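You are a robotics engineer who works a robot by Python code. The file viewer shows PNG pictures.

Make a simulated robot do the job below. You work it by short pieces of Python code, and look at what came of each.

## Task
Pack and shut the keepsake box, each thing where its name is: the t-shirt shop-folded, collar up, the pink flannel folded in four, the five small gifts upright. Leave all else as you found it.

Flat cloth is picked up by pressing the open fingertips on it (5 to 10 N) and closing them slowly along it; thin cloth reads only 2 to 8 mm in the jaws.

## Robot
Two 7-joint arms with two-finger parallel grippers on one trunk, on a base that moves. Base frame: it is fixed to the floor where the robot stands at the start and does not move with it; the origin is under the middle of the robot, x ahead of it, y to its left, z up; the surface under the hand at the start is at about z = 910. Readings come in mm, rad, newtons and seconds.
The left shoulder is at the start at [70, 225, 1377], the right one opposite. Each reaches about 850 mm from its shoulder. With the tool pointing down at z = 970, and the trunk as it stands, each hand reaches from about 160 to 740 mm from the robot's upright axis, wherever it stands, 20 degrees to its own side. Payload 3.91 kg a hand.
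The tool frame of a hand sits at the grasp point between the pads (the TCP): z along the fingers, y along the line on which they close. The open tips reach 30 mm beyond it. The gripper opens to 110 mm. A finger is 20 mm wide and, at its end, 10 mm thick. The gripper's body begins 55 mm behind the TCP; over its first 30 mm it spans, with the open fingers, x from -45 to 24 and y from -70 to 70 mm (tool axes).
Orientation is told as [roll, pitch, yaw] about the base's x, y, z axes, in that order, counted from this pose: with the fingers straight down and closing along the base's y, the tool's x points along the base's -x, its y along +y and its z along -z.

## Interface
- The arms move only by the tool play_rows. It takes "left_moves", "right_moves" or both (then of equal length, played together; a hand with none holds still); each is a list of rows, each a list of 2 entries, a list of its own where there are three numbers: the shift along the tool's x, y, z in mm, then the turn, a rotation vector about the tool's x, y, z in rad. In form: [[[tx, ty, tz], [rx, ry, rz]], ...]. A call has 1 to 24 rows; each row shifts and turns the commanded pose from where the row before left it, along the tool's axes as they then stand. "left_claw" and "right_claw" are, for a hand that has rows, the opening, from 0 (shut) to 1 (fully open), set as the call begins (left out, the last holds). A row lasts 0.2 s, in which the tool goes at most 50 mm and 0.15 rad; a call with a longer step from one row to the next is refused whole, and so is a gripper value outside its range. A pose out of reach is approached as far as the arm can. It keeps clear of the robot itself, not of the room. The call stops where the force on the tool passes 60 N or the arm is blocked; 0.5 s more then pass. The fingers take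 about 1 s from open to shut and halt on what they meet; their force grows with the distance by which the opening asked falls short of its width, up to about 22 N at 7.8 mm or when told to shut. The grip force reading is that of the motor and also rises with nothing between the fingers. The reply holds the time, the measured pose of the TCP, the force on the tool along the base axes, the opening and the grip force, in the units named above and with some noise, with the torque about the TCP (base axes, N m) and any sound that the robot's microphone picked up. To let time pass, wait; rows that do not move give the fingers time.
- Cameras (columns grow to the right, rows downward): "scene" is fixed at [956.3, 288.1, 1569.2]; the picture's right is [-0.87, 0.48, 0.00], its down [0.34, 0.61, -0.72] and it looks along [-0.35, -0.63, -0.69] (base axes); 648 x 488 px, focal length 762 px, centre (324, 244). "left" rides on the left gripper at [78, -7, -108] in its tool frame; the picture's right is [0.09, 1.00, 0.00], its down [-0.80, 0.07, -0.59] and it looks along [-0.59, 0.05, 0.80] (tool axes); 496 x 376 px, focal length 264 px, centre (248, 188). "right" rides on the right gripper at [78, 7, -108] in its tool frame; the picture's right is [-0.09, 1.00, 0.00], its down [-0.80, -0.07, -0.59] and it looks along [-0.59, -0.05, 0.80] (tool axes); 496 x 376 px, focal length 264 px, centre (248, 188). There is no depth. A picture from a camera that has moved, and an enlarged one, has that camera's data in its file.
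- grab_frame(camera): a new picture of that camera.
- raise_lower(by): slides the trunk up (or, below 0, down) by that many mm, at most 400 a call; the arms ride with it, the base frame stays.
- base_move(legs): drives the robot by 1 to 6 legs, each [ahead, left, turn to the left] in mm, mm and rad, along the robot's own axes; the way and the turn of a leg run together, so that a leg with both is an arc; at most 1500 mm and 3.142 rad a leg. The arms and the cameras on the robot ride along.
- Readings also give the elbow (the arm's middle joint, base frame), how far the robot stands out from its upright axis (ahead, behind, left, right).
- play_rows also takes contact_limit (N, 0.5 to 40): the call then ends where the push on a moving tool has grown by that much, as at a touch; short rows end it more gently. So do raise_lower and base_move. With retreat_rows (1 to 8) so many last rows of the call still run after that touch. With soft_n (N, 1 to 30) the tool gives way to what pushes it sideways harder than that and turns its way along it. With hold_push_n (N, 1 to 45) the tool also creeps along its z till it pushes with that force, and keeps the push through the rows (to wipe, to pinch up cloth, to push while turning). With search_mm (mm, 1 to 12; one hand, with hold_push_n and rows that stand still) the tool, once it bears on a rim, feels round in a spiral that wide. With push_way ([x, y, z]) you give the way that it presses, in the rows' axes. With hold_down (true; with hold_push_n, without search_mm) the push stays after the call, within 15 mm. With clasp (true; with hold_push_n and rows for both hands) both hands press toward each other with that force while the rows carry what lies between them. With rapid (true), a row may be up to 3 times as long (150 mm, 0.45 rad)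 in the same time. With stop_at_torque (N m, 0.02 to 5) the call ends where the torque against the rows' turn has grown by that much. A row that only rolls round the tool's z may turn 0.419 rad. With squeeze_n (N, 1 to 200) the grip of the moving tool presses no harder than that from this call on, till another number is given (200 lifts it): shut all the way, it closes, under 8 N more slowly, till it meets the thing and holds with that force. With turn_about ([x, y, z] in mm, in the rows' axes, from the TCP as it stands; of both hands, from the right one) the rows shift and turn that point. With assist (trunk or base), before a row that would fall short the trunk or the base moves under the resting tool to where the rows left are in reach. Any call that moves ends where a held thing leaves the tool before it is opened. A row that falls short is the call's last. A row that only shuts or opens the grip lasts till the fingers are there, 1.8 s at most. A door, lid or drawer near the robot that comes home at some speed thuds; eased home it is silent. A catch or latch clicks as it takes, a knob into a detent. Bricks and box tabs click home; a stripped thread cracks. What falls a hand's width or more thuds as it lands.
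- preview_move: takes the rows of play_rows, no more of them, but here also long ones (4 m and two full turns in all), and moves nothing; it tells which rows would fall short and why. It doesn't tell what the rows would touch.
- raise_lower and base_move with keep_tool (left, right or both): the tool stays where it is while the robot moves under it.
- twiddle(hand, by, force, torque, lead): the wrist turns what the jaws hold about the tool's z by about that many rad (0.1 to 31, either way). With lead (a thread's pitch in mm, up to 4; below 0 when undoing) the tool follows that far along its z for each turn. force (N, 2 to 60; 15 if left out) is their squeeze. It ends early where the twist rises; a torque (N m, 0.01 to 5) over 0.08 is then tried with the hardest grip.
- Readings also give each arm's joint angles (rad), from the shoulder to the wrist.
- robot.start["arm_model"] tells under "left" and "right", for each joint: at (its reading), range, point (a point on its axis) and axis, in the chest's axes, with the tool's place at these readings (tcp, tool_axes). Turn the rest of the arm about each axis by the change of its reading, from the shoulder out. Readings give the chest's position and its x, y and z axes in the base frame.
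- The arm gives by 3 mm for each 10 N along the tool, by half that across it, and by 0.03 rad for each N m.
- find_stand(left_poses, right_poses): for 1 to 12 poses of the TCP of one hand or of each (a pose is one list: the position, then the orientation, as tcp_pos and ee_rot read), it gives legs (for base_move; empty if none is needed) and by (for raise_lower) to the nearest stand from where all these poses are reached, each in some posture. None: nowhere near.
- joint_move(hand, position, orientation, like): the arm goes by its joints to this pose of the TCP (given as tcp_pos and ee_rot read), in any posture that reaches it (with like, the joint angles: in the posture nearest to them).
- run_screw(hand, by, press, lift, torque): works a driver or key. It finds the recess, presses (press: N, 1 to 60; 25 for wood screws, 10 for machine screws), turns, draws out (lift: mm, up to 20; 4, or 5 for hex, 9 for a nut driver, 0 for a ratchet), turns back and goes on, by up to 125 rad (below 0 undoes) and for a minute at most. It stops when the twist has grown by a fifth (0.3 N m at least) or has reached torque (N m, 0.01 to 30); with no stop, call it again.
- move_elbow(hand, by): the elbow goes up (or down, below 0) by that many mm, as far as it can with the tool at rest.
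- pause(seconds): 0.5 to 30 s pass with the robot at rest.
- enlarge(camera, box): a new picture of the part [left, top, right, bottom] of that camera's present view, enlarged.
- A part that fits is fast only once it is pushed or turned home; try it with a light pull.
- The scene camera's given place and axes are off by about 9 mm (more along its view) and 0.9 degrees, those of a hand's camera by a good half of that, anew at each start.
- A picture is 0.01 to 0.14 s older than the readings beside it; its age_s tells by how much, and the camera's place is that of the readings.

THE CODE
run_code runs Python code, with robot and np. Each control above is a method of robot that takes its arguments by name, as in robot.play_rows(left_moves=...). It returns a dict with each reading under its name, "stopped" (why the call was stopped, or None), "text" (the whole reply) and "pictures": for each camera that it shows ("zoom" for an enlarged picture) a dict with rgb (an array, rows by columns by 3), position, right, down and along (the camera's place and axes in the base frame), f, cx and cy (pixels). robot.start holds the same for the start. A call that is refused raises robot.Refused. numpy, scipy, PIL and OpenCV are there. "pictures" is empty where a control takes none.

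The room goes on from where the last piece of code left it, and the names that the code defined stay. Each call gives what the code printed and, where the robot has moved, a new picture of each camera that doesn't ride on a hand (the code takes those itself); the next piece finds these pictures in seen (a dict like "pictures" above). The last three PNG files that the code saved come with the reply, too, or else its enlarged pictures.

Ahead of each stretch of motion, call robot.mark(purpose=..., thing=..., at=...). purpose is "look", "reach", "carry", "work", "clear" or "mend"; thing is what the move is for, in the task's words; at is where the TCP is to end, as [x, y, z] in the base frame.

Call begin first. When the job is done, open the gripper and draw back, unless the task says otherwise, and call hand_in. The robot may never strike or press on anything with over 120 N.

Request:
begin()

```text
The code runs in /workdir/runs/start0.
clock: 0.0
left_tcp_pos: [611.5, 55.3, 1050.6]
left_ee_rot: [0.004, -0.002, -0.002]
left_wrist_force: [0.0, 0.0, 0.0]
left_wrist_torque: [0.0, 0.0, 0.0]
left_finger_gap: 110.0
left_grip_force: 0.0
left_joint angles: [0.695, -0.225, -0.119, 1.122, -0.353, -1.854, 0.572]
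left_elbow: [272.0, 156.0, 1165.0]
right_tcp_pos: [425.1, -289.1, 1139.9]
right_ee_rot: [0.0, 0.002, 0.0]
right_wrist_force: [0.0, 0.0, 0.0]
right_wrist_torque: [0.0, 0.0, 0.0]
right_finger_gap: 110.0
right_grip_force: 0.0
right_joint angles: [-0.641, 2.299, 0.483, 2.073, -1.037, 0.351, 2.573]
right_elbow: [207.0, -443.0, 1532.0]
trunk travel left (down, up): [-872.0, 68.0]
robot x, y, heading: [1.2, 1.3, -0.002]
stands out: [660.0, 260.0, 290.0, 530.0]
chest position: [5.9, -2.0, 1376.5]
chest axes: [[1.0, 0.0, -0.0043], [0.0, 1.0, 0.0014], [0.0043, -0.0014, 1.0]]
at 0 s; pictures: scene
```

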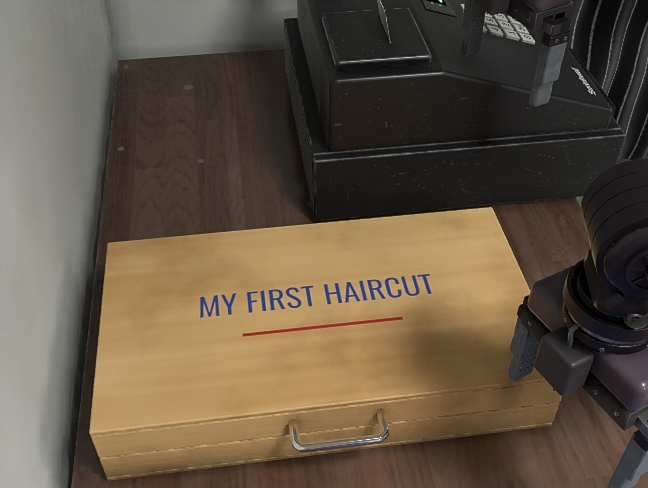

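```python
from PIL import Image
print(robot.start.keys())
for c in ['left','right','scene']:
    r=robot.grab_frame(camera=c)
    p=r['pictures'][c]
    Image.fromarray(p['rgb']).resize((p['rgb'].shape[1]*2,p['rgb'].shape[0]*2),Image.LANCZOS).save(f'{c}.png')
    print(c,{k:v for k,v in p.items() if k!='rgb'})
print(robot.start['arm_model'])
print(r['text'])
```

```text
dict_keys(['stopped', 'text', 'clock', 'left_tcp_pos', 'left_ee_rot', 'left_wrist_force', 'left_wrist_torque', 'left_finger_gap', 'left_grip_force', 'left_joint angles', 'left_elbow', 'right_tcp_pos', 'right_ee_rot', 'right_wrist_force', 'right_wrist_torque', 'right_finger_gap', 'right_grip_force', 'right_joint angles', 'right_elbow', 'trunk travel left (down, up)', 'robot x, y, heading', 'stands out', 'chest position', 'chest axes', 'pictures', 'arm_model'])
left {'position': array([ 534. ,   47.8, 1160.2]), 'right': array([-0.0871,  0.9962,  0.0017]), 'down': array([0.8001, 0.0689, 0.5959]), 'along': array([ 0.5935,  0.0533, -0.8031]), 'f': 264.2, 'cx': 248.0, 'cy': 188.0, 'age_s': 0.034}
right {'position': array([ 348.8, -282. , 1248.5]), 'right': array([ 8.720e-02,  9.962e-01, -1.000e-04]), 'down': array([ 0.8015, -0.0702,  0.5938]), 'along': array([ 0.5915, -0.0519, -0.8046]), 'f': 264.2, 'cx': 248.0, 'cy': 188.0, 'age_s': 0.029}
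scene {'position': array([ 956.3,  288.1, 1569.2]), 'right': array([-0.8747,  0.4847,  0.    ]), 'down': array([ 0.3365,  0.6072, -0.7197]), 'along': array([-0.3489, -0.6295, -0.6942]), 'f': 761.6, 'cx': 324.0, 'cy': 244.0, 'age_s': 0.035}
{'left': {'at': [0.69516, -0.22462, -0.11851, 1.12242, -0.35308, -1.85371, 0.57317], 'range': [[-1.15192, 2.96706], [-0.40143, 2.56563], [-2.56563, 2.56563], [0.03491, 2.51327], [-1.46608, 1.46608], [-2.00713, 2.00713], [-3.00197, 3.00197]], 'point': [[64.1, 157.0, 0.2], [64.1, 227.0, 0.1], [120.6, 206.8, -67.0], [267.2, 157.6, -210.4], [540.5, 97.5, -152.3], [600.7, 58.4, -130.8], [601.2, 58.4, -185.8]], 'axis': [[0.0, -1.0, 0.0014], [0.7652, 0.0009, 0.6437], [-0.6276, 0.2238, 0.7457], [-0.2328, -0.9679, 0.0946], [-0.2434, 0.1521, 0.9579], [-0.5439, -0.8391, -0.005], [-0.0096, 0.0003, 1.0]], 'slides': [False, False, False, False, False, False, False], 'tcp': [602.5, 58.3, -320.7], 'tool_axes': [[-1.0, 0.002, -0.0096], [0.002, 1.0, -0.0002], [0.0096, -0.0003, -1.0]]}, 'right': {'at': [-0.64019, 2.2979, 0.48258, 2.07397, -1.03638, 0.35046, 2.57314], 'range': [[-1.15192, 2.96706], [-0.40143, 2.56563], [-2.56563, 2.56563], [0.03491, 2.51327], [-1.46608, 1.46608], [-2.00713, 2.00713], [-3.00197, 3.00197]], 'point': [[64.1, -153.0, 0.7], [64.1, -223.0, 0.8], [99.6, -290.2, 49.0], [200.9, -440.7, 156.6], [391.8, -271.3, 28.2], [414.0, -285.4, -42.1], [414.4, -285.5, -97.1]], 'axis': [[0.0, -1.0, 0.0014], [-0.8045, 0.0009, 0.5939], [0.3948, -0.7463, 0.5359], [0.0196, 0.59, 0.8072], [0.7888, -0.5052, 0.3501], [0.5387, 0.8425, 0.0021], [0.0073, -0.0021, -1.0]], 'slides': [False, False, False, False, False, False, False], 'tcp': [415.4, -285.8, -232.1], 'tool_axes': [[-1.0, 0.0004, -0.0073], [0.0004, 1.0, -0.0021], [0.0073, -0.0021, -1.0]]}}
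taken
at 0 s; pictures: left.png, right.png, scene.png
```

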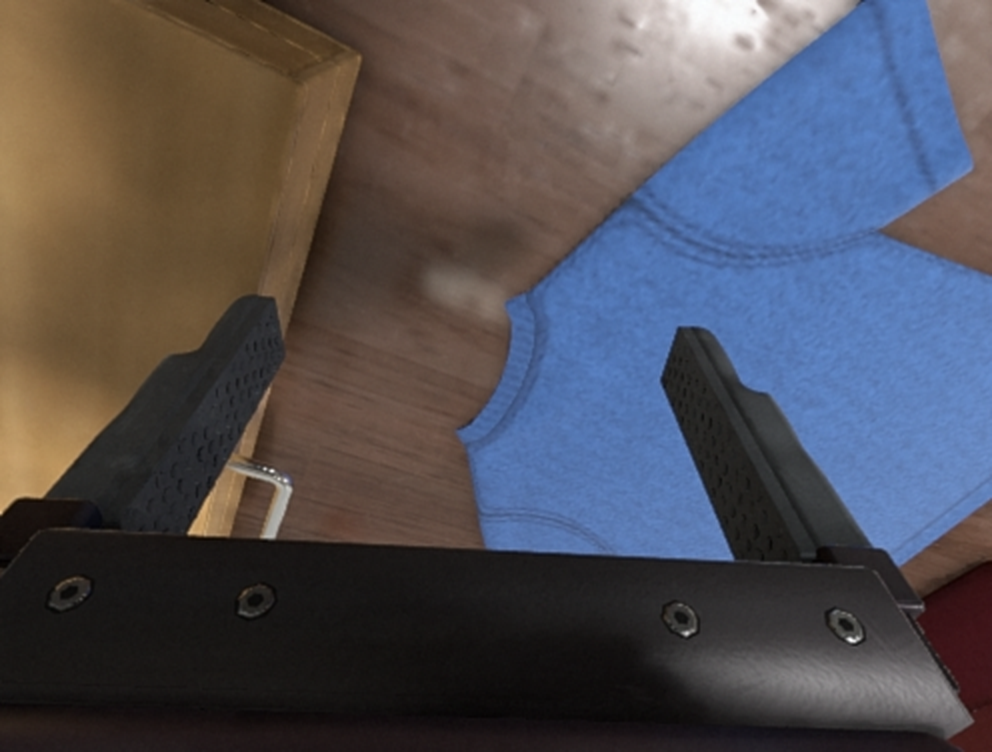

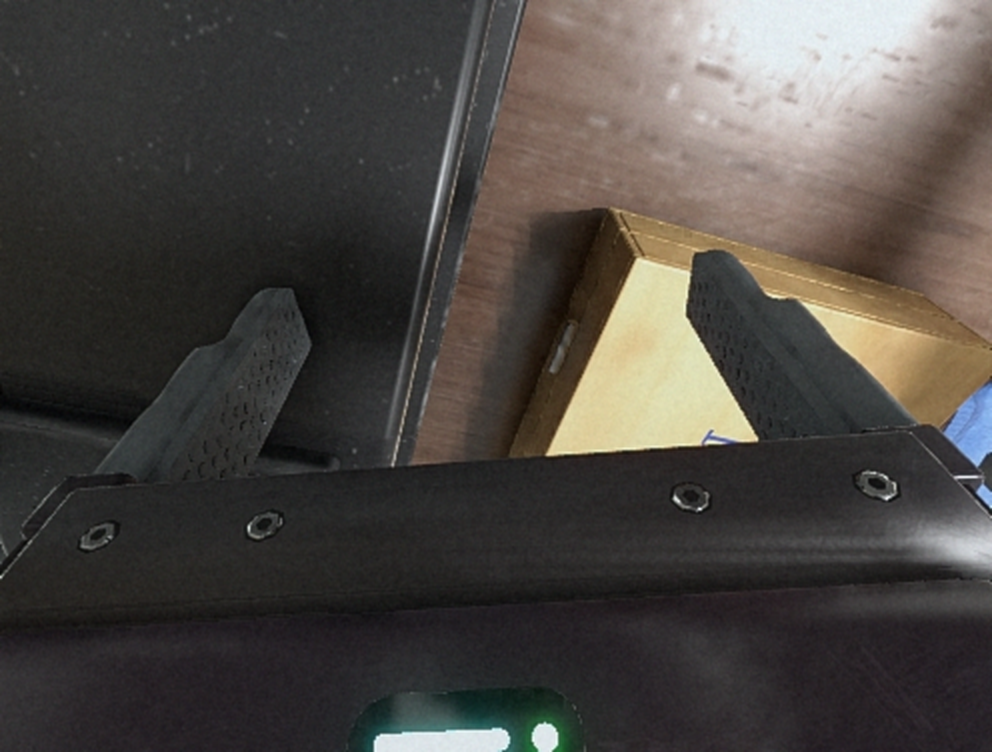

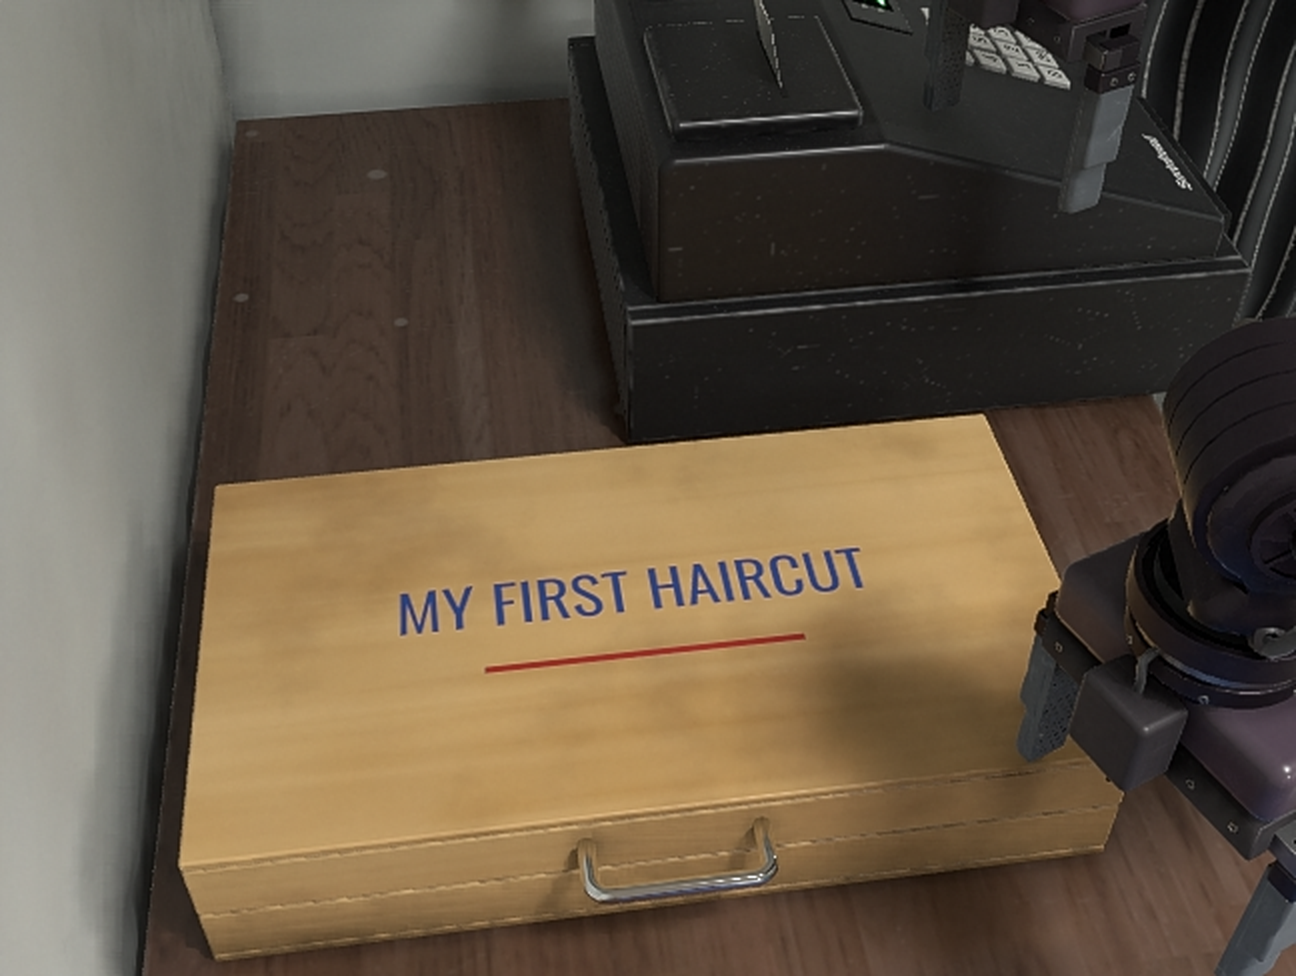

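```python
import cv2, pickle
from scipy.spatial.transform import Rotation as Rot
np.set_printoptions(precision=1,suppress=True,linewidth=150)
def ray(p,u,v):
    d=np.array(p['along'])+np.array(p['right'])*(u-p['cx'])/p['f']+np.array(p['down'])*(v-p['cy'])/p['f']
    return np.array(p['position'],float),d
def onz(p,u,v,z):
    o,d=ray(p,u,v); return o+d*(z-o[2])/d[2]
def proj(p,X):
    d=np.array(X,float)-p['position']; w=d@p['along']
    return np.array([p['cx']+p['f']*(d@p['right'])/w,p['cy']+p['f']*(d@p['down'])/w])
def tri(*obs):
    A=np.zeros((3,3));b=np.zeros(3)
    for p,u,v in obs:
        o,d=ray(p,u,v);d=d/np.linalg.norm(d);M=np.eye(3)-np.outer(d,d);A+=M;b+=M@o
    X=np.linalg.solve(A,b)
    return X,[np.round(proj(p,X)-[u,v],1) for p,u,v in obs]
P0={c:robot.grab_frame(camera=c)['pictures'][c] for c in ['left','right','scene']}
S=P0['scene'];L=P0['left'];R=P0['right']
for nm,uv in dict(bl=(218/2,959/2),br=(1104/2,849/2),wall=(236/2,122/2),tillFL=(627/2,441/2),edge=(1160/2,396/2),cedge=(143/2,974/2)).items():
    print(nm,onz(S,*uv,910))
for z in [960,970,980,990]:
  print(z,[onz(S,u/2,v/2,z) for u,v in [(181,865),(216,487),(984,415),(1112,757)]])
print('L shirt')
for uv in [(508,300),(458,432),(865,0),(972,165),(880,232),(636,192),(900,565),(992,500),(484,548),(360,57)]:
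    print(uv,onz(L,uv[0]/2,uv[1]/2,910))
print('R')
for uv in [(610,208),(925,295),(992,345),(527,0),(412,465)]:
    print(uv,onz(R,uv[0]/2,uv[1]/2,910))
print(tri((S,984/2,415/2),(R,637/2,257/2)))
```

```text
bl [ 957.8 -127.9  910. ]
br [551.5  28.6 910. ]
wall [ 712.  -858.3  910. ]
tillFL [ 615.7 -354.4  910. ]
edge [ 284.4 -221.7  910. ]
cedge [ 990.9 -137.5  910. ]
960 [array([ 958.1, -150.3,  960. ]), array([ 867.6, -385.8,  960. ]), array([ 441. , -221.3,  960. ]), array([543.9,  10.2, 960. ])]
970 [array([ 958.1, -143.1,  970. ]), array([ 869. , -374.7,  970. ]), array([ 449.5, -213. ,  970. ]), array([550.7,  14.8, 970. ])]
980 [array([ 958., -136.,  980.]), array([ 870.5, -363.6,  980. ]), array([ 458. , -204.6,  980. ]), array([557.5,  19.4, 980. ])]
990 [array([ 958. , -128.8,  990. ]), array([ 871.9, -352.6,  990. ]), array([ 466.4, -196.3,  990. ]), array([564.2,  23.9, 990. ])]
L shirt
(508, 300) [668.1  66.4 910. ]
(458, 432) [765.4  44.1 910. ]
(865, 0) [526.5 190.7 910. ]
(972, 165) [581.1 270.  910. ]
(880, 232) [615.  244.6 910. ]
(636, 192) [606.3 120.4 910. ]
(900, 565) [879.6 404.7 910. ]
(992, 500) [798.5 427.7 910. ]
(484, 548) [885.5  69.6 910. ]
(360, 57) [562.6  -4.8 910. ]
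R
(610, 208) [ 469.9 -218.8  910. ]
(925, 295) [552.7   8.1 910. ]
(992, 345) [601.3  75.8 910. ]
(527, 0) [ 356.  -266.4  910. ]
(412, 465) [ 691.2 -388.7  910. ]
(array([ 465.4, -210.1,  982.9]), [array([-7.6, -2.5]), array([ 7. , -6.1])])
at 0 s; pictures: none, as the robot has not moved
```

```python
R0=np.diag([-1.,1,-1])
def rpy2R(r): return Rot.from_euler('xyz',r).as_matrix()@R0
def R2rpy(M): return Rot.from_matrix(M@R0.T).as_euler('xyz')
ST={'last':robot.start}
def upd(r):
    if 'left_tcp_pos' in r: ST['last']=r
    return r
def pose(h):
    r=ST['last']; return np.array(r[h+'_tcp_pos'],float),rpy2R(r[h+'_ee_rot'])
def show(r=None,hs=('left','right')):
    r=r or ST['last']
    print('t',r['clock'],'stopped:',r['stopped'],'base',r['robot x, y, heading'],'trunk',r['trunk travel left (down, up)'])
    for h in hs:
        if h+'_tcp_pos' in r: print(' ',h,r[h+'_tcp_pos'],r[h+'_ee_rot'],'F',r[h+'_wrist_force'],'gap',r[h+'_finger_gap'],'gf',r[h+'_grip_force'],'q',r[h+'_joint angles'],'el',r[h+'_elbow'])
def rows_from(p0,M0,poses):
    rows=[]
    for p,M in poses:
        rows.append([[float(x) for x in M0.T@(p-p0)],[float(x) for x in Rot.from_matrix(M0.T@M).as_rotvec()]])
        p0,M0=p,M
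    return rows
def path(p0,M0,wps,step=45,rstep=0.13,n=None,blend=0,ease=True):
    # dense polyline through the waypoints, corners rounded, resampled with eased ends
    P=[np.array(p0,float)]+[np.array(w[0],float) for w in wps]; Ms=[M0]+[w[1] for w in wps]
    dp=[P[0]];dq=[Rot.from_matrix(Ms[0]).as_quat()]
    for i in range(1,len(P)):
        rv=Rot.from_matrix(Ms[i-1].T@Ms[i]).as_rotvec()
        c=max(np.linalg.norm(P[i]-P[i-1]),np.linalg.norm(rv)*step/rstep); k=max(1,int(c))
        for j in range(1,k+1):
            dp.append(P[i-1]+(P[i]-P[i-1])*j/k); q=Rot.from_matrix(Ms[i-1]@Rot.from_rotvec(rv*j/k).as_matrix()).as_quat()
            dq.append(q if q@dq[-1]>0 else -q)
    dp=np.array(dp);dq=np.array(dq)
    if blend>0 and len(dp)>5:
        N=len(dp);sp=dp.copy();sq=dq.copy()
        for i in range(N):
            w=min(int(blend),i,N-1-i); sp[i]=dp[i-w:i+w+1].mean(0); sq[i]=dq[i-w:i+w+1].mean(0)
        dp,dq=sp,sq/np.linalg.norm(sq,axis=1)[:,None]
    RR=Rot.from_quat(dq)
    cost=np.maximum(np.linalg.norm(np.diff(dp,axis=0),axis=1)/step,(RR[:-1].inv()*RR[1:]).magnitude()/rstep)+1e-9
    s=np.r_[0,np.cumsum(cost)]
    need=int(np.ceil(s[-1]+(1.0 if ease else 0)))
    n=max(1,need) if n is None else n
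    w=np.ones(n)
    if ease and n>=3: w[0]=w[-1]=0.5
    t=np.cumsum(w)/w.sum()*s[-1]
    out=[]
    for ti in t:
        f=np.interp(ti,s,np.arange(len(s)));i=min(int(f),len(s)-2);a=f-i
        q=dq[i]*(1-a)+dq[i+1]*a
        out.append((dp[i]*(1-a)+dp[i+1]*a,Rot.from_quat(q).as_matrix()))
    return out
def plan(left=None,right=None,step=45,rstep=0.13,blend=30,n=None,ease=True,start=None):
    W={h:w for h,w in (('left',left),('right',right)) if w is not None}
    st={h:(start[h] if start and h in start else pose(h)) for h in W}
    N=n or max(len(path(*st[h],W[h],step,rstep,None,blend,ease)) for h in W)
    return {h+'_moves':rows_from(*st[h],path(*st[h],W[h],step,rstep,N,blend,ease)) for h in W}
def play(rows,**kw):
    N=len(next(iter(rows.values())));k=int(np.ceil(N/24));sz=int(np.ceil(N/k))
    for i in range(0,N,sz):
        r=upd(robot.play_rows(**{a:b[i:i+sz] for a,b in rows.items()},**kw))
        if r['stopped']: print('STOP',r['stopped']);break
    return r
def go(left=None,right=None,step=45,rstep=0.13,blend=30,n=None,ease=True,start=None,**kw):
    return play(plan(left,right,step,rstep,blend,n,ease,start),**kw)
def prev(left=None,right=None,**kw):
    rows=plan(left,right,**kw)
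    if len(next(iter(rows.values())))>24:
        kw['n']=24; rows=plan(left,right,**kw)
    r=robot.preview_move(**rows); print(r['text']); return r
PIC={}
def snap(c,name=None,sc=2):
    p=robot.grab_frame(camera=c)['pictures'][c]
    name=name or c; PIC[name]=p
    Image.fromarray(p['rgb']).resize((p['rgb'].shape[1]*sc,p['rgb'].shape[0]*sc),Image.LANCZOS).save(f'{name}.png')
    return p
def Ry(yaw,pitch=0,roll=0): return rpy2R([roll,pitch,yaw])
w=[([570,90,1180],Ry(0.05)),([520,320,1300],Ry(0.15))]
prev(left=w)
robot.mark(purpose='look',thing='the t-shirt, the flannel and the gifts',at=[520,320,1300])
r=go(left=w,blend=60);print(r['text'])
snap('left','l1')
```

```text
left hand would fall short: row 2, 3, 4, 5, 6, 7, 8, 9, 10 (row 2: the arm would meet the robot's body; short by 42.0 mm and 0.017 rad; another posture of the arm reaches the last pose; with assist the robot looks for a place from which the rows are in reach)
STOP stopped in row 3 (left hand): the arm was blocked (arm near the robot's body); the commanded pose is now the measured one
clock: 1.8
left_tcp_pos: [604.1, 61.5, 1074.1]
left_ee_rot: [0.005, 0.0, 0.007]
left_wrist_force: [1.2, 0.2, -1.8]
left_wrist_torque: [-0.01, 0.09, -0.03]
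left_finger_gap: 110.0
left_grip_force: 0.1
left_joint angles: [0.684, -0.236, -0.099, 1.206, -0.353, -1.932, 0.565]
left_elbow: [269.0, 153.0, 1164.0]
left hand out of reach, approached as far as the arm can: row 2 (row 2: the arm would meet the robot's body; short by 41.0 mm and 0.017 rad)
right_tcp_pos: [424.9, -289.2, 1139.8]
right_ee_rot: [0.002, 0.002, 0.0]
right_wrist_force: [1.0, 0.4, -0.5]
right_wrist_torque: [-0.05, 0.09, 0.08]
right_finger_gap: 110.0
right_grip_force: 0.0
right_joint angles: [-0.639, 2.297, 0.482, 2.073, -1.037, 0.351, 2.573]
right_elbow: [207.0, -443.0, 1532.0]
left joints allow a turn about the tool's z of: [0.0, -3.491]
trunk travel left (down, up): [-872.0, 68.0]
robot x, y, heading: [1.2, 1.3, -0.002]
stands out: [660.0, 260.0, 290.0, 530.0]
chest position: [5.9, -2.0, 1376.5]
chest axes: [[1.0, 0.0, -0.0043], [0.0, 1.0, 0.0015], [0.0043, -0.0015, 1.0]]
stops so far: 1
stopped in row 3 (left hand): the arm was blocked (arm near the robot's body); the commanded pose is now the measured one
at 2 s; pictures: scene, l1.png
```

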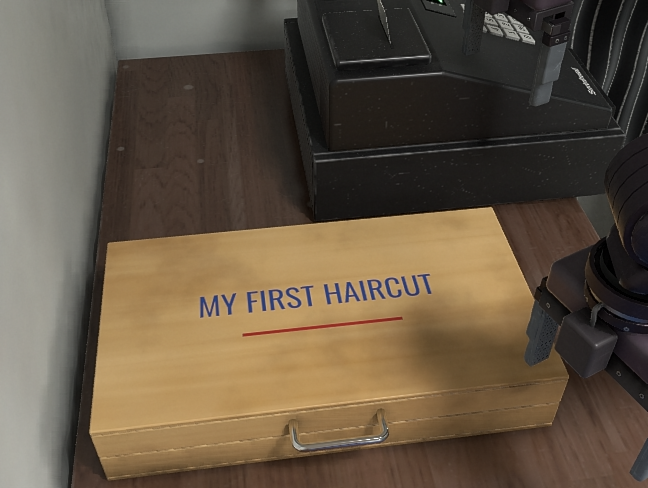

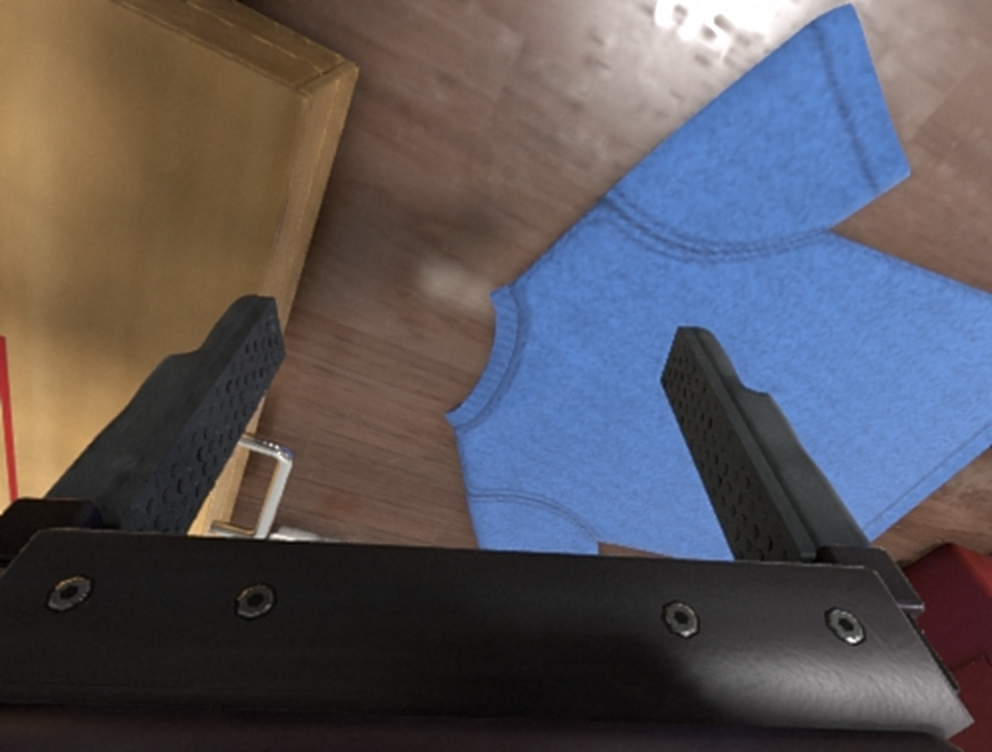

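```python
from scipy.optimize import least_squares
AM=robot.start['arm_model']
def chest(r=None):
    r=r or ST['last']; return np.array(r['chest position'],float),np.array(r['chest axes'],float).T
def fk_c(h,q,pts=False):
    m=AM[h];Rm=np.eye(3);t=np.zeros(3);J=[];AX=[]
    for i in range(7):
        a=np.array(m['axis'][i]);a=a/np.linalg.norm(a);p=np.array(m['point'][i])
        J.append(Rm@p+t);AX.append(Rm@a)
        th=q[i]-m['at'][i];K=np.array([[0,-a[2],a[1]],[a[2],0,-a[0]],[-a[1],a[0],0]])
        Ri=np.eye(3)+np.sin(th)*K+(1-np.cos(th))*K@K
        t=t+Rm@(p-Ri@p);Rm=Rm@Ri
    P=Rm@np.array(m['tcp'])+t;M=Rm@np.array(m['tool_axes']).T
    return (P,M,np.array(J),np.array(AX)) if pts else (P,M)
def fk(h,q,ch=None):
    c,C=ch or chest();P,M,J,AX=fk_c(h,q,True);return C@P+c,C@M,(C@J.T).T+c
for h in ['left','right']:
    P,M,J=fk(h,ST['last'][h+'_joint angles']);print(P,R2rpy(M).round(3).tolist());print(J)
    P,M,J,AX=fk_c(h,np.zeros(7),True);print('zero',P,M.round(2).tolist());print(np.c_[J,AX*10])
def ik(h,p,M,q0,ch=None,it=60,wnull=0.0):
    c,C=ch or chest();pc=C.T@(np.array(p,float)-c);Mc=C.T@M
    rg=np.array(AM[h]['range']);lo,hi=rg[:,0]+0.03,rg[:,1]-0.03;q=np.clip(np.array(q0,float),lo,hi)
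    for k in range(it):
        P,Mq,J,AX=fk_c(h,q,True)
        e=np.r_[(pc-P)/300,Rot.from_matrix(Mc@Mq.T).as_rotvec()]
        if np.linalg.norm(e)<1e-3:break
        Jm=np.r_[np.cross(AX,P-J).T/300,AX.T]
        free=np.ones(7,bool)
        for _ in range(3):
            Jf=Jm*free;dq=Jf.T@np.linalg.solve(Jf@Jf.T+0.003*np.eye(6),e)
            bad=((q<=lo+1e-6)&(dq<0))|((q>=hi-1e-6)&(dq>0))
            if not bad.any():break
            free&=~bad
        s=np.abs(dq).max()
        if s>0.4:dq*=0.4/s
        q=np.clip(q+dq,lo,hi)
    return q,np.linalg.norm(e)*300
def margin(h,q):
    rg=np.array(AM[h]['range']);return np.minimum(q-rg[:,0],rg[:,1]-q)
def sols(h,p,M,n=40,ch=None,seed=0):
    rs=np.random.RandomState(seed);rg=np.array(AM[h]['range']);out=[]
    for i in range(n):
        q,e=ik(h,p,M,rs.uniform(rg[:,0],rg[:,1]),ch)
        if e<1 and all(np.abs(q-o).max()>0.25 for o in out):out.append(q)
    return sorted(out,key=lambda q:-margin(h,q).min())
for p,M in [([520,320,1250],Ry(0.15)),([560,300,1200],Ry(0.1,-0.2)),([600,300,950],Ry(-0.37)),([600,300,950],Ry(1.2)),([600,300,950],Ry(-1.9))]:
    print(p)
    for q in sols('left',p,M)[:8]: print('  ',q.round(2).tolist(),round(margin('left',q).min(),2),fk('left',q)[2][3])
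```

```text
[ 599.7   63.3 1077.1] [0.003, -0.005, 0.007]
[[  70.   155.  1376.7]
 [  70.   225.  1376.7]
 [ 125.3  203.9 1308.9]
 [ 269.4  153.  1163.5]
 [ 539.5   99.9 1240.4]
 [ 598.9   62.7 1267. ]
 [ 599.1   62.9 1212. ]]
zero [  67.6  225.8 -849.8] [[-1.0, 0.0, 0.0], [0.0, 1.0, -0.0], [-0.0, -0.0, -1.0]]
[[  64.1  157.     0.2    0.   -10.     0. ]
 [  64.1  227.     0.1   10.     0.     0. ]
 [  64.5  226.8  -89.9   -0.     0.    10. ]
 [  85.3  226.6 -299.8    0.   -10.     0. ]
 [  66.5  226.1 -585.    10.     0.     0. ]
 [  66.8  226.1 -659.9    0.   -10.     0. ]
 [  67.   226.  -714.9   -0.     0.    10. ]]
[ 420.6 -287.9 1142.5] [-0.0, -0.004, -0.002]
[[  70.  -155.  1376.7]
 [  70.  -225.  1376.7]
 [ 105.6 -292.3 1424.6]
 [ 207.2 -443.1 1531.6]
 [ 398.  -273.8 1402.9]
 [ 419.9 -287.8 1332.5]
 [ 420.1 -287.8 1277.5]]
zero [  67.7 -224.3 -849.2] [[-1.0, 0.0, 0.0], [0.0, 1.0, -0.0], [-0.0, -0.0, -1.0]]
[[  64.1 -153.     0.7    0.   -10.     0. ]
 [  64.1 -223.     0.8  -10.     0.    -0. ]
 [  64.5 -223.1  -89.2    0.    -0.   -10. ]
 [  85.4 -223.4 -299.1   -0.   -10.     0. ]
 [  66.6 -223.9 -584.2  -10.     0.    -0. ]
 [  66.9 -223.9 -659.2   -0.   -10.     0. ]
 [  67.1 -224.  -714.2    0.    -0.   -10. ]]
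[520, 320, 1250]
   [2.42, -0.29, 2.39, 1.62, 1.02, 0.78, -2.63] 0.11 [ 273.7  153.1 1585.7]
   [-0.68, 2.48, 0.61, 1.57, -1.26, 0.66, 2.4] 0.08 [ 235.9  399.9 1556.2]
   [2.28, -0.37, 2.18, 1.56, 1.27, 0.65, -2.51] 0.03 [ 294.1  131.3 1553.9]
   [2.46, 0.66, -2.54, 1.57, -1.26, 0.66, 2.4] 0.03 [ 236.   399.9 1556.2]
[560, 300, 1200]
   [2.36, 0.7, -2.5, 1.65, -1.04, 0.39, 2.51] 0.07 [ 249.   408.6 1533.6]
   [2.34, -0.36, 2.44, 1.68, 0.86, 0.47, -2.72] 0.04 [ 285.5  130.1 1563.5]
   [1.96, 0.88, -1.87, 1.56, -1.44, 0.11, 2.34] 0.03 [ 263.   443.7 1449.5]
   [-0.7, 2.54, 0.48, 1.67, -0.88, 0.46, 2.6] 0.03 [ 245.6  388.3 1558. ]
[600, 300, 950]
   [0.65, 0.14, 0.22, 0.93, -0.91, -1.6, 0.28] 0.41 [ 264.5  271.6 1152.2]
   [0.57, 0.06, 0.05, 1.06, 0.41, -1.64, -0.85] 0.36 [ 248.8  244.8 1135.8]
   [0.55, 0.07, 0.12, 1.09, 0.0, -1.65, -0.51] 0.36 [ 243.   249.5 1132. ]
   [1.42, 0.48, -1.98, 0.83, -1.13, 0.21, 1.62] 0.34 [ 339.9  348.5 1328.9]
   [0.78, -0.04, 0.11, 0.76, 1.24, -1.46, -1.66] 0.22 [ 295.8  216.2 1178.4]
   [1.3, 0.5, -1.63, 0.74, -1.26, -0.02, 1.45] 0.2 [ 332.5  350.9 1301.5]
   [0.77, 0.24, 0.06, 0.74, -1.27, -1.43, 0.68] 0.2 [ 286.3  299.  1181.5]
   [1.16, 0.48, -1.23, 0.67, -1.36, -0.33, 1.29] 0.1 [ 324.2  348.  1273.5]
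[600, 300, 950]
   [0.67, 0.16, 0.21, 0.89, -1.0, -1.58, 1.94] 0.42 [ 268.8  276.2 1157. ]
   [0.69, 0.02, 0.01, 0.89, 1.01, -1.58, 0.18] 0.42 [ 275.9  230.6 1157.7]
   [0.6, 0.05, 0.02, 1.02, 0.61, -1.63, 0.55] 0.37 [ 255.1  241.8 1140.4]
   [0.57, 0.09, 0.19, 1.06, -0.42, -1.64, 1.41] 0.36 [ 247.4  255.8 1135.9]
   [0.56, 0.07, 0.06, 1.07, 0.34, -1.64, 0.78] 0.36 [ 247.   245.7 1134.6]
   [1.51, -0.18, 2.19, 0.88, 1.02, 0.33, -1.19] 0.22 [ 366.5  186.4 1345.6]
   [1.11, 0.47, -1.07, 0.65, -1.39, -0.46, 2.8] 0.08 [ 320.8  345.7 1263. ]
   [0.89, 0.35, -0.29, 0.64, -1.4, -1.12, 2.5] 0.07 [ 301.8  323.1 1212.3]
[600, 300, 950]
   [0.57, 0.09, 0.19, 1.06, -0.42, -1.64, -1.69] 0.36 [ 247.5  255.8 1136. ]
   [0.57, 0.07, 0.06, 1.07, 0.34, -1.64, -2.32] 0.36 [ 247.1  245.7 1134.7]
   [1.52, 0.45, -2.23, 0.9, -0.98, 0.36, 0.24] 0.34 [ 345.5  342.5 1350.6]
   [1.35, 0.5, -1.77, 0.78, -1.22, 0.07, -0.02] 0.25 [ 335.4  350.6 1312.1]
   [0.75, 0.23, 0.1, 0.76, -1.24, -1.47, -0.89] 0.23 [ 283.9  295.3 1177.5]
   [1.45, -0.2, 2.04, 0.83, 1.12, 0.23, 2.1] 0.2 [ 363.9  181.8 1330.6]
   [1.6, -0.13, 2.43, 0.96, 0.82, 0.47, 1.81] 0.13 [ 369.4  198.4 1370.1]
   [0.88, 0.35, -0.28, 0.64, -1.4, -1.13, -0.61] 0.07 [ 301.5  322.6 1211.5]
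at 2 s; pictures: none, as the robot has not moved
```

```python
TH=-0.368
eu=np.array([np.cos(TH),np.sin(TH),0]);ev=np.array([-np.sin(TH),np.cos(TH),0]);ez=np.array([0,0,1.])
def W(u,v,z): return u*eu+v*ev+z*ez
def UV(p): p=np.array(p,float);return np.array([p@eu,p@ev,p[2]])
CAM={}
for h in ['left','right']:
    p=P0[h];tp=np.array(robot.start[h+'_tcp_pos']);M=rpy2R(robot.start[h+'_ee_rot'])
    CAM[h]=dict(position=M.T@(p['position']-tp),right=M.T@p['right'],down=M.T@p['down'],along=M.T@p['along'])
def camat(h,P,M):
    c=CAM[h];return dict(position=P+M@c['position'],right=M@c['right'],down=M@c['down'],along=M@c['along'],f=264.2,cx=248,cy=188)
def projN(p,X):
    d=X-p['position'];w=d@p['along']
    return np.c_[p['cx']+p['f']*(d@p['right'])/w,p['cy']+p['f']*(d@p['down'])/w],w
G=np.array([W(u,v,910) for u in np.linspace(330,975,8) for v in np.linspace(300,1400,12)])
q0=np.array(ST['last']['left_joint angles']);rs=np.random.RandomState(0);rg=np.array(AM['left']['range'])
def score(q):
    if margin('left',q).min()<0.15 or q[1]<0.05:return -9
    P,M,J=fk('left',q)
    if UV(P)[0]>600 or P[2]<1080:return -9
    uv,w=projN(camat('left',P,M),G)
    ok=(w>0)&(uv[:,0]>5)&(uv[:,0]<490)&(uv[:,1]>5)&(uv[:,1]<260)
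    return ok.mean()+0.0004*(P[2]-1100)-0.04*np.linalg.norm(q-q0)
res=[]
for t in range(6):
    best=(-10,None)
    for i in range(1500):
        q=q0+rs.randn(7)*[.5,.4,.5,.4,.6,.4,1.2] if i<500 else best[1]+rs.randn(7)*0.08
        s=score(q)
        if s>best[0]:best=(s,q)
    P,M,J=fk('left',best[1]);print(round(best[0],2),best[1].round(2).tolist(),P,R2rpy(M).round(2).tolist(),J[3]);res.append(best)
```

```text
0.93 [0.16, 0.26, -0.5, 2.21, -0.45, -1.85, 1.4] [ 451.7  112.1 1113.8] [-0.1, -0.58, 0.48] [ 133.9  294.4 1091.2]
0.91 [1.17, 0.08, 0.05, 1.5, -0.64, -1.83, -2.82] [ 673.8  265.4 1456.6] [-0.46, 0.79, 2.81] [ 352.8  249.3 1277.6]
0.93 [0.7, 0.05, -0.84, 1.51, 0.05, -1.85, 1.4] [ 573.2   18.8 1102.9] [-0.06, -0.53, 0.73] [ 272.7  225.7 1154.7]
0.82 [0.84, 0.11, -0.23, 1.29, -0.48, -1.85, 0.88] [ 670.3  223.3 1175.8] [0.23, -0.41, 0.29] [ 306.1  254.5 1192.9]
1.03 [1.55, 0.09, -0.47, 1.05, 0.41, -1.84, 2.43] [ 707.5  205.3 1530.9] [-0.69, 0.49, 2.48] [ 369.9  242.7 1386.8]
0.83 [0.45, 0.13, 0.05, 1.76, -0.18, -1.76, 0.52] [ 598.5  295.2 1144.6] [-0.03, -0.47, 0.44] [ 216.7  265.5 1117.4]
at 2 s; pictures: none, as the robot has not moved
```

```python
def okprev(left=None,right=None,**kw):
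    kw={k:v for k,v in kw.items() if k in('step','rstep','blend','n','ease','start')}
    r=prev(left,right,**kw); return 'short' not in r['text']
w=[([560,140,1150],Ry(0.75,-0.55))]
if okprev(left=w):
    robot.mark(purpose='look',thing='the t-shirt, the flannel and the gifts',at=[560,140,1150])
    r=go(left=w);show()
    snap('left','l2')
```

```text
every row is in reach
t 4.0 stopped: None base [1.2, 1.3, -0.002] trunk [-872.0, 68.0]
  left [559.7, 139.9, 1149.6] [0.004, -0.546, 0.749] F [-0.3, 2.3, 0.0] gap 110.0 gf 0.1 q [0.569, 0.206, -0.548, 1.798, -0.152, -2.005, 1.321] el [244.0, 276.0, 1137.0]
  right [424.8, -289.1, 1139.8] [0.002, 0.002, 0.0] F [1.3, 1.0, -0.1] gap 110.0 gf 0.0 q [-0.641, 2.297, 0.482, 2.072, -1.037, 0.353, 2.569] el [207.0, -443.0, 1531.0]
at 4 s; pictures: scene, l2.png
```

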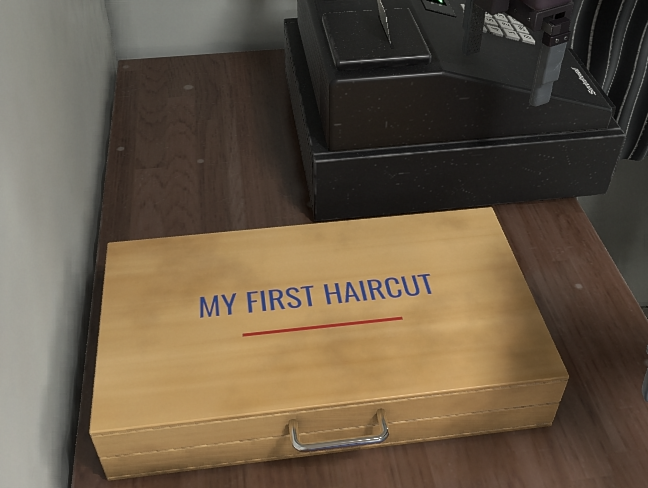

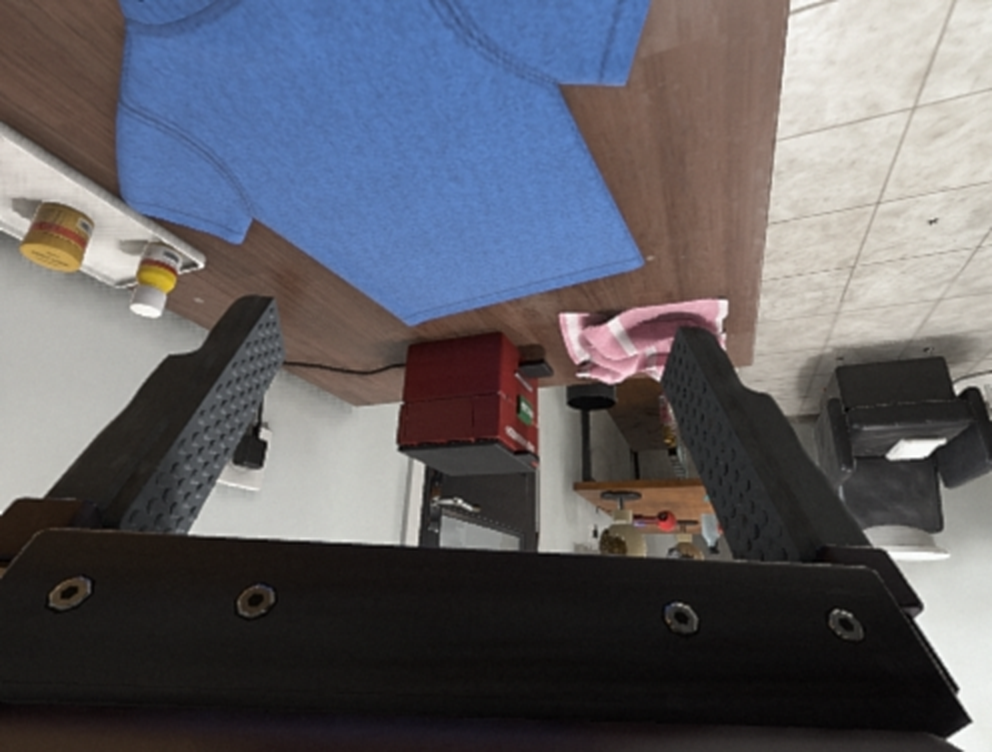

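```python
def zoom(c,box,name='zoom',rot=False):
    p=robot.enlarge(camera=c,box=box)['pictures']['zoom'];PIC[name]=p
    im=Image.fromarray(p['rgb'])
    if rot: im=im.rotate(180)
    im.save(name+'.png');print(name,p['rgb'].shape);return p
def topview(p,u0,u1,v0,v1,z=910,s=1.5,name='top',grid=50,save=True):
    # picture up = +u (to the wall), picture left = +v
    us=np.arange(u1,u0,-1/s);vs=np.arange(v1,v0,-1/s)
    X=us[:,None,None]*eu+vs[None,:,None]*ev+z*ez
    uv,w=projN(p,X.reshape(-1,3));uv[w<=0]=-99
    m=(uv.reshape(len(us),len(vs),2)-0.5).astype(np.float32)
    im=cv2.remap(p['rgb'],m[...,0],m[...,1],cv2.INTER_CUBIC)
    out=im.copy()
    if grid:
        ov=im.copy()
        for u in np.arange(np.ceil(u0/grid)*grid,u1,grid):
            y=int((u1-u)*s);cv2.line(ov,(0,y),(ov.shape[1],y),(255,255,0),1)
        for v in np.arange(np.ceil(v0/grid)*grid,v1,grid):
            x=int((v1-v)*s);cv2.line(ov,(x,0),(x,ov.shape[0]),(255,255,0),1)
        out=cv2.addWeighted(ov,0.3,im,0.7,0)
        for u in np.arange(np.ceil(u0/grid)*grid,u1,grid): cv2.putText(out,str(int(u)),(2,int((u1-u)*s)-2),0,0.42,(255,255,0),1)
        for v in np.arange(np.ceil(v0/grid)*grid,v1,grid): cv2.putText(out,str(int(v)),(int((v1-v)*s)+2,12),0,0.42,(255,255,0),1)
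    if save: Image.fromarray(out).save(name+'.png')
    return im
zoom('left',[260,130,390,215],'z1',True)
zoom('left',[0,50,140,170],'z2',True)
topview(PIC['l2'],300,1020,100,1200,s=1.1)
```

```text
z1 (376, 496, 3)
z2 (376, 496, 3)
at 4 s; pictures: z1.png, z2.png, top.png
```

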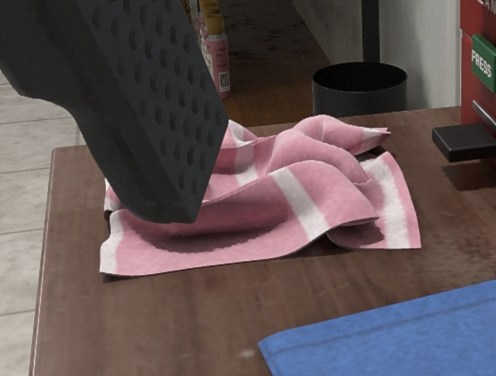

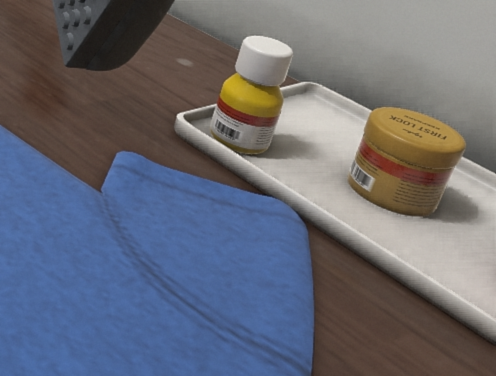

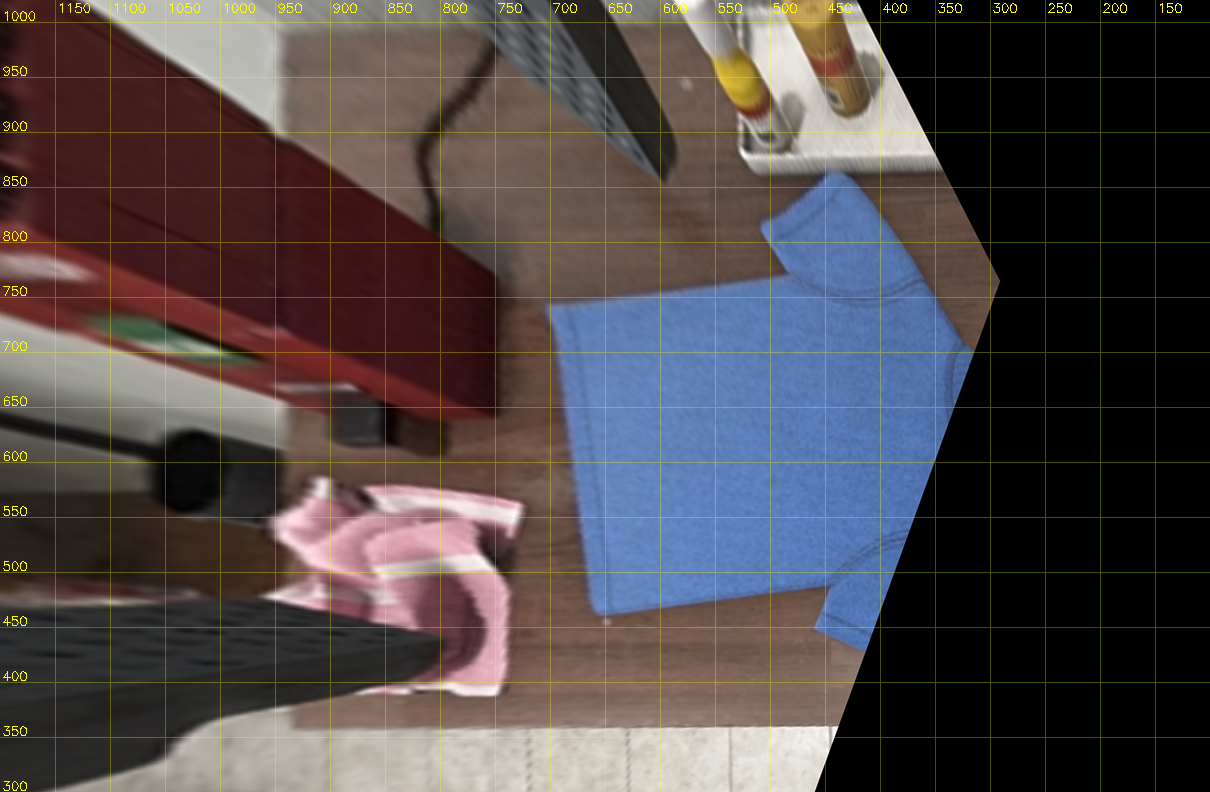

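```python
print(ST['last']['text'])
S=snap('scene','s1')
zoom('scene',[270,395,410,470],'z1')
zoom('scene',[470,330,648,470],'z2')
for u in [800,900,950,1000,1100]:
    p=list(W(u,400,950))+[0,0,TH]
    r=robot.find_stand(right_poses=[[float(x) for x in p]]);print(u,r['text'])
```

```text
clock: 4.0
left_tcp_pos: [559.7, 139.9, 1149.6]
left_ee_rot: [0.004, -0.546, 0.749]
left_wrist_force: [-0.3, 2.3, 0.0]
left_wrist_torque: [-0.21, 0.0, -0.18]
left_finger_gap: 110.0
left_grip_force: 0.1
left_joint angles: [0.569, 0.206, -0.548, 1.798, -0.152, -2.005, 1.321]
left_elbow: [244.0, 276.0, 1137.0]
right_tcp_pos: [424.8, -289.1, 1139.8]
right_ee_rot: [0.002, 0.002, 0.0]
right_wrist_force: [1.3, 1.0, -0.1]
right_wrist_torque: [-0.16, 0.11, 0.08]
right_finger_gap: 110.0
right_grip_force: 0.0
right_joint angles: [-0.641, 2.297, 0.482, 2.072, -1.037, 0.353, 2.569]
right_elbow: [207.0, -443.0, 1531.0]
left joints allow a turn about the tool's z of: [0.698, -1.92]
trunk travel left (down, up): [-872.0, 68.0]
robot x, y, heading: [1.2, 1.3, -0.002]
stands out: [620.0, 260.0, 340.0, 530.0]
chest position: [5.4, -1.3, 1376.5]
chest axes: [[1.0, 0.0, -0.0039], [0.0, 1.0, 0.001], [0.0039, -0.001, 1.0]]
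stops so far: 1
z1 (488, 648, 3)
z2 (488, 648, 3)
800 legs: [[225.0, 300.0, 0.0], [0.0, 0.0, 0.524]]
by: -100.0
900 legs: [[225.0, 300.0, 0.0], [0.0, 0.0, 1.047]]
by: -200.0
950 legs: None
by: None
1000 legs: None
by: None
1100 legs: None
by: None
at 4 s; pictures: scene, s1.png, z1.png, z2.png
```

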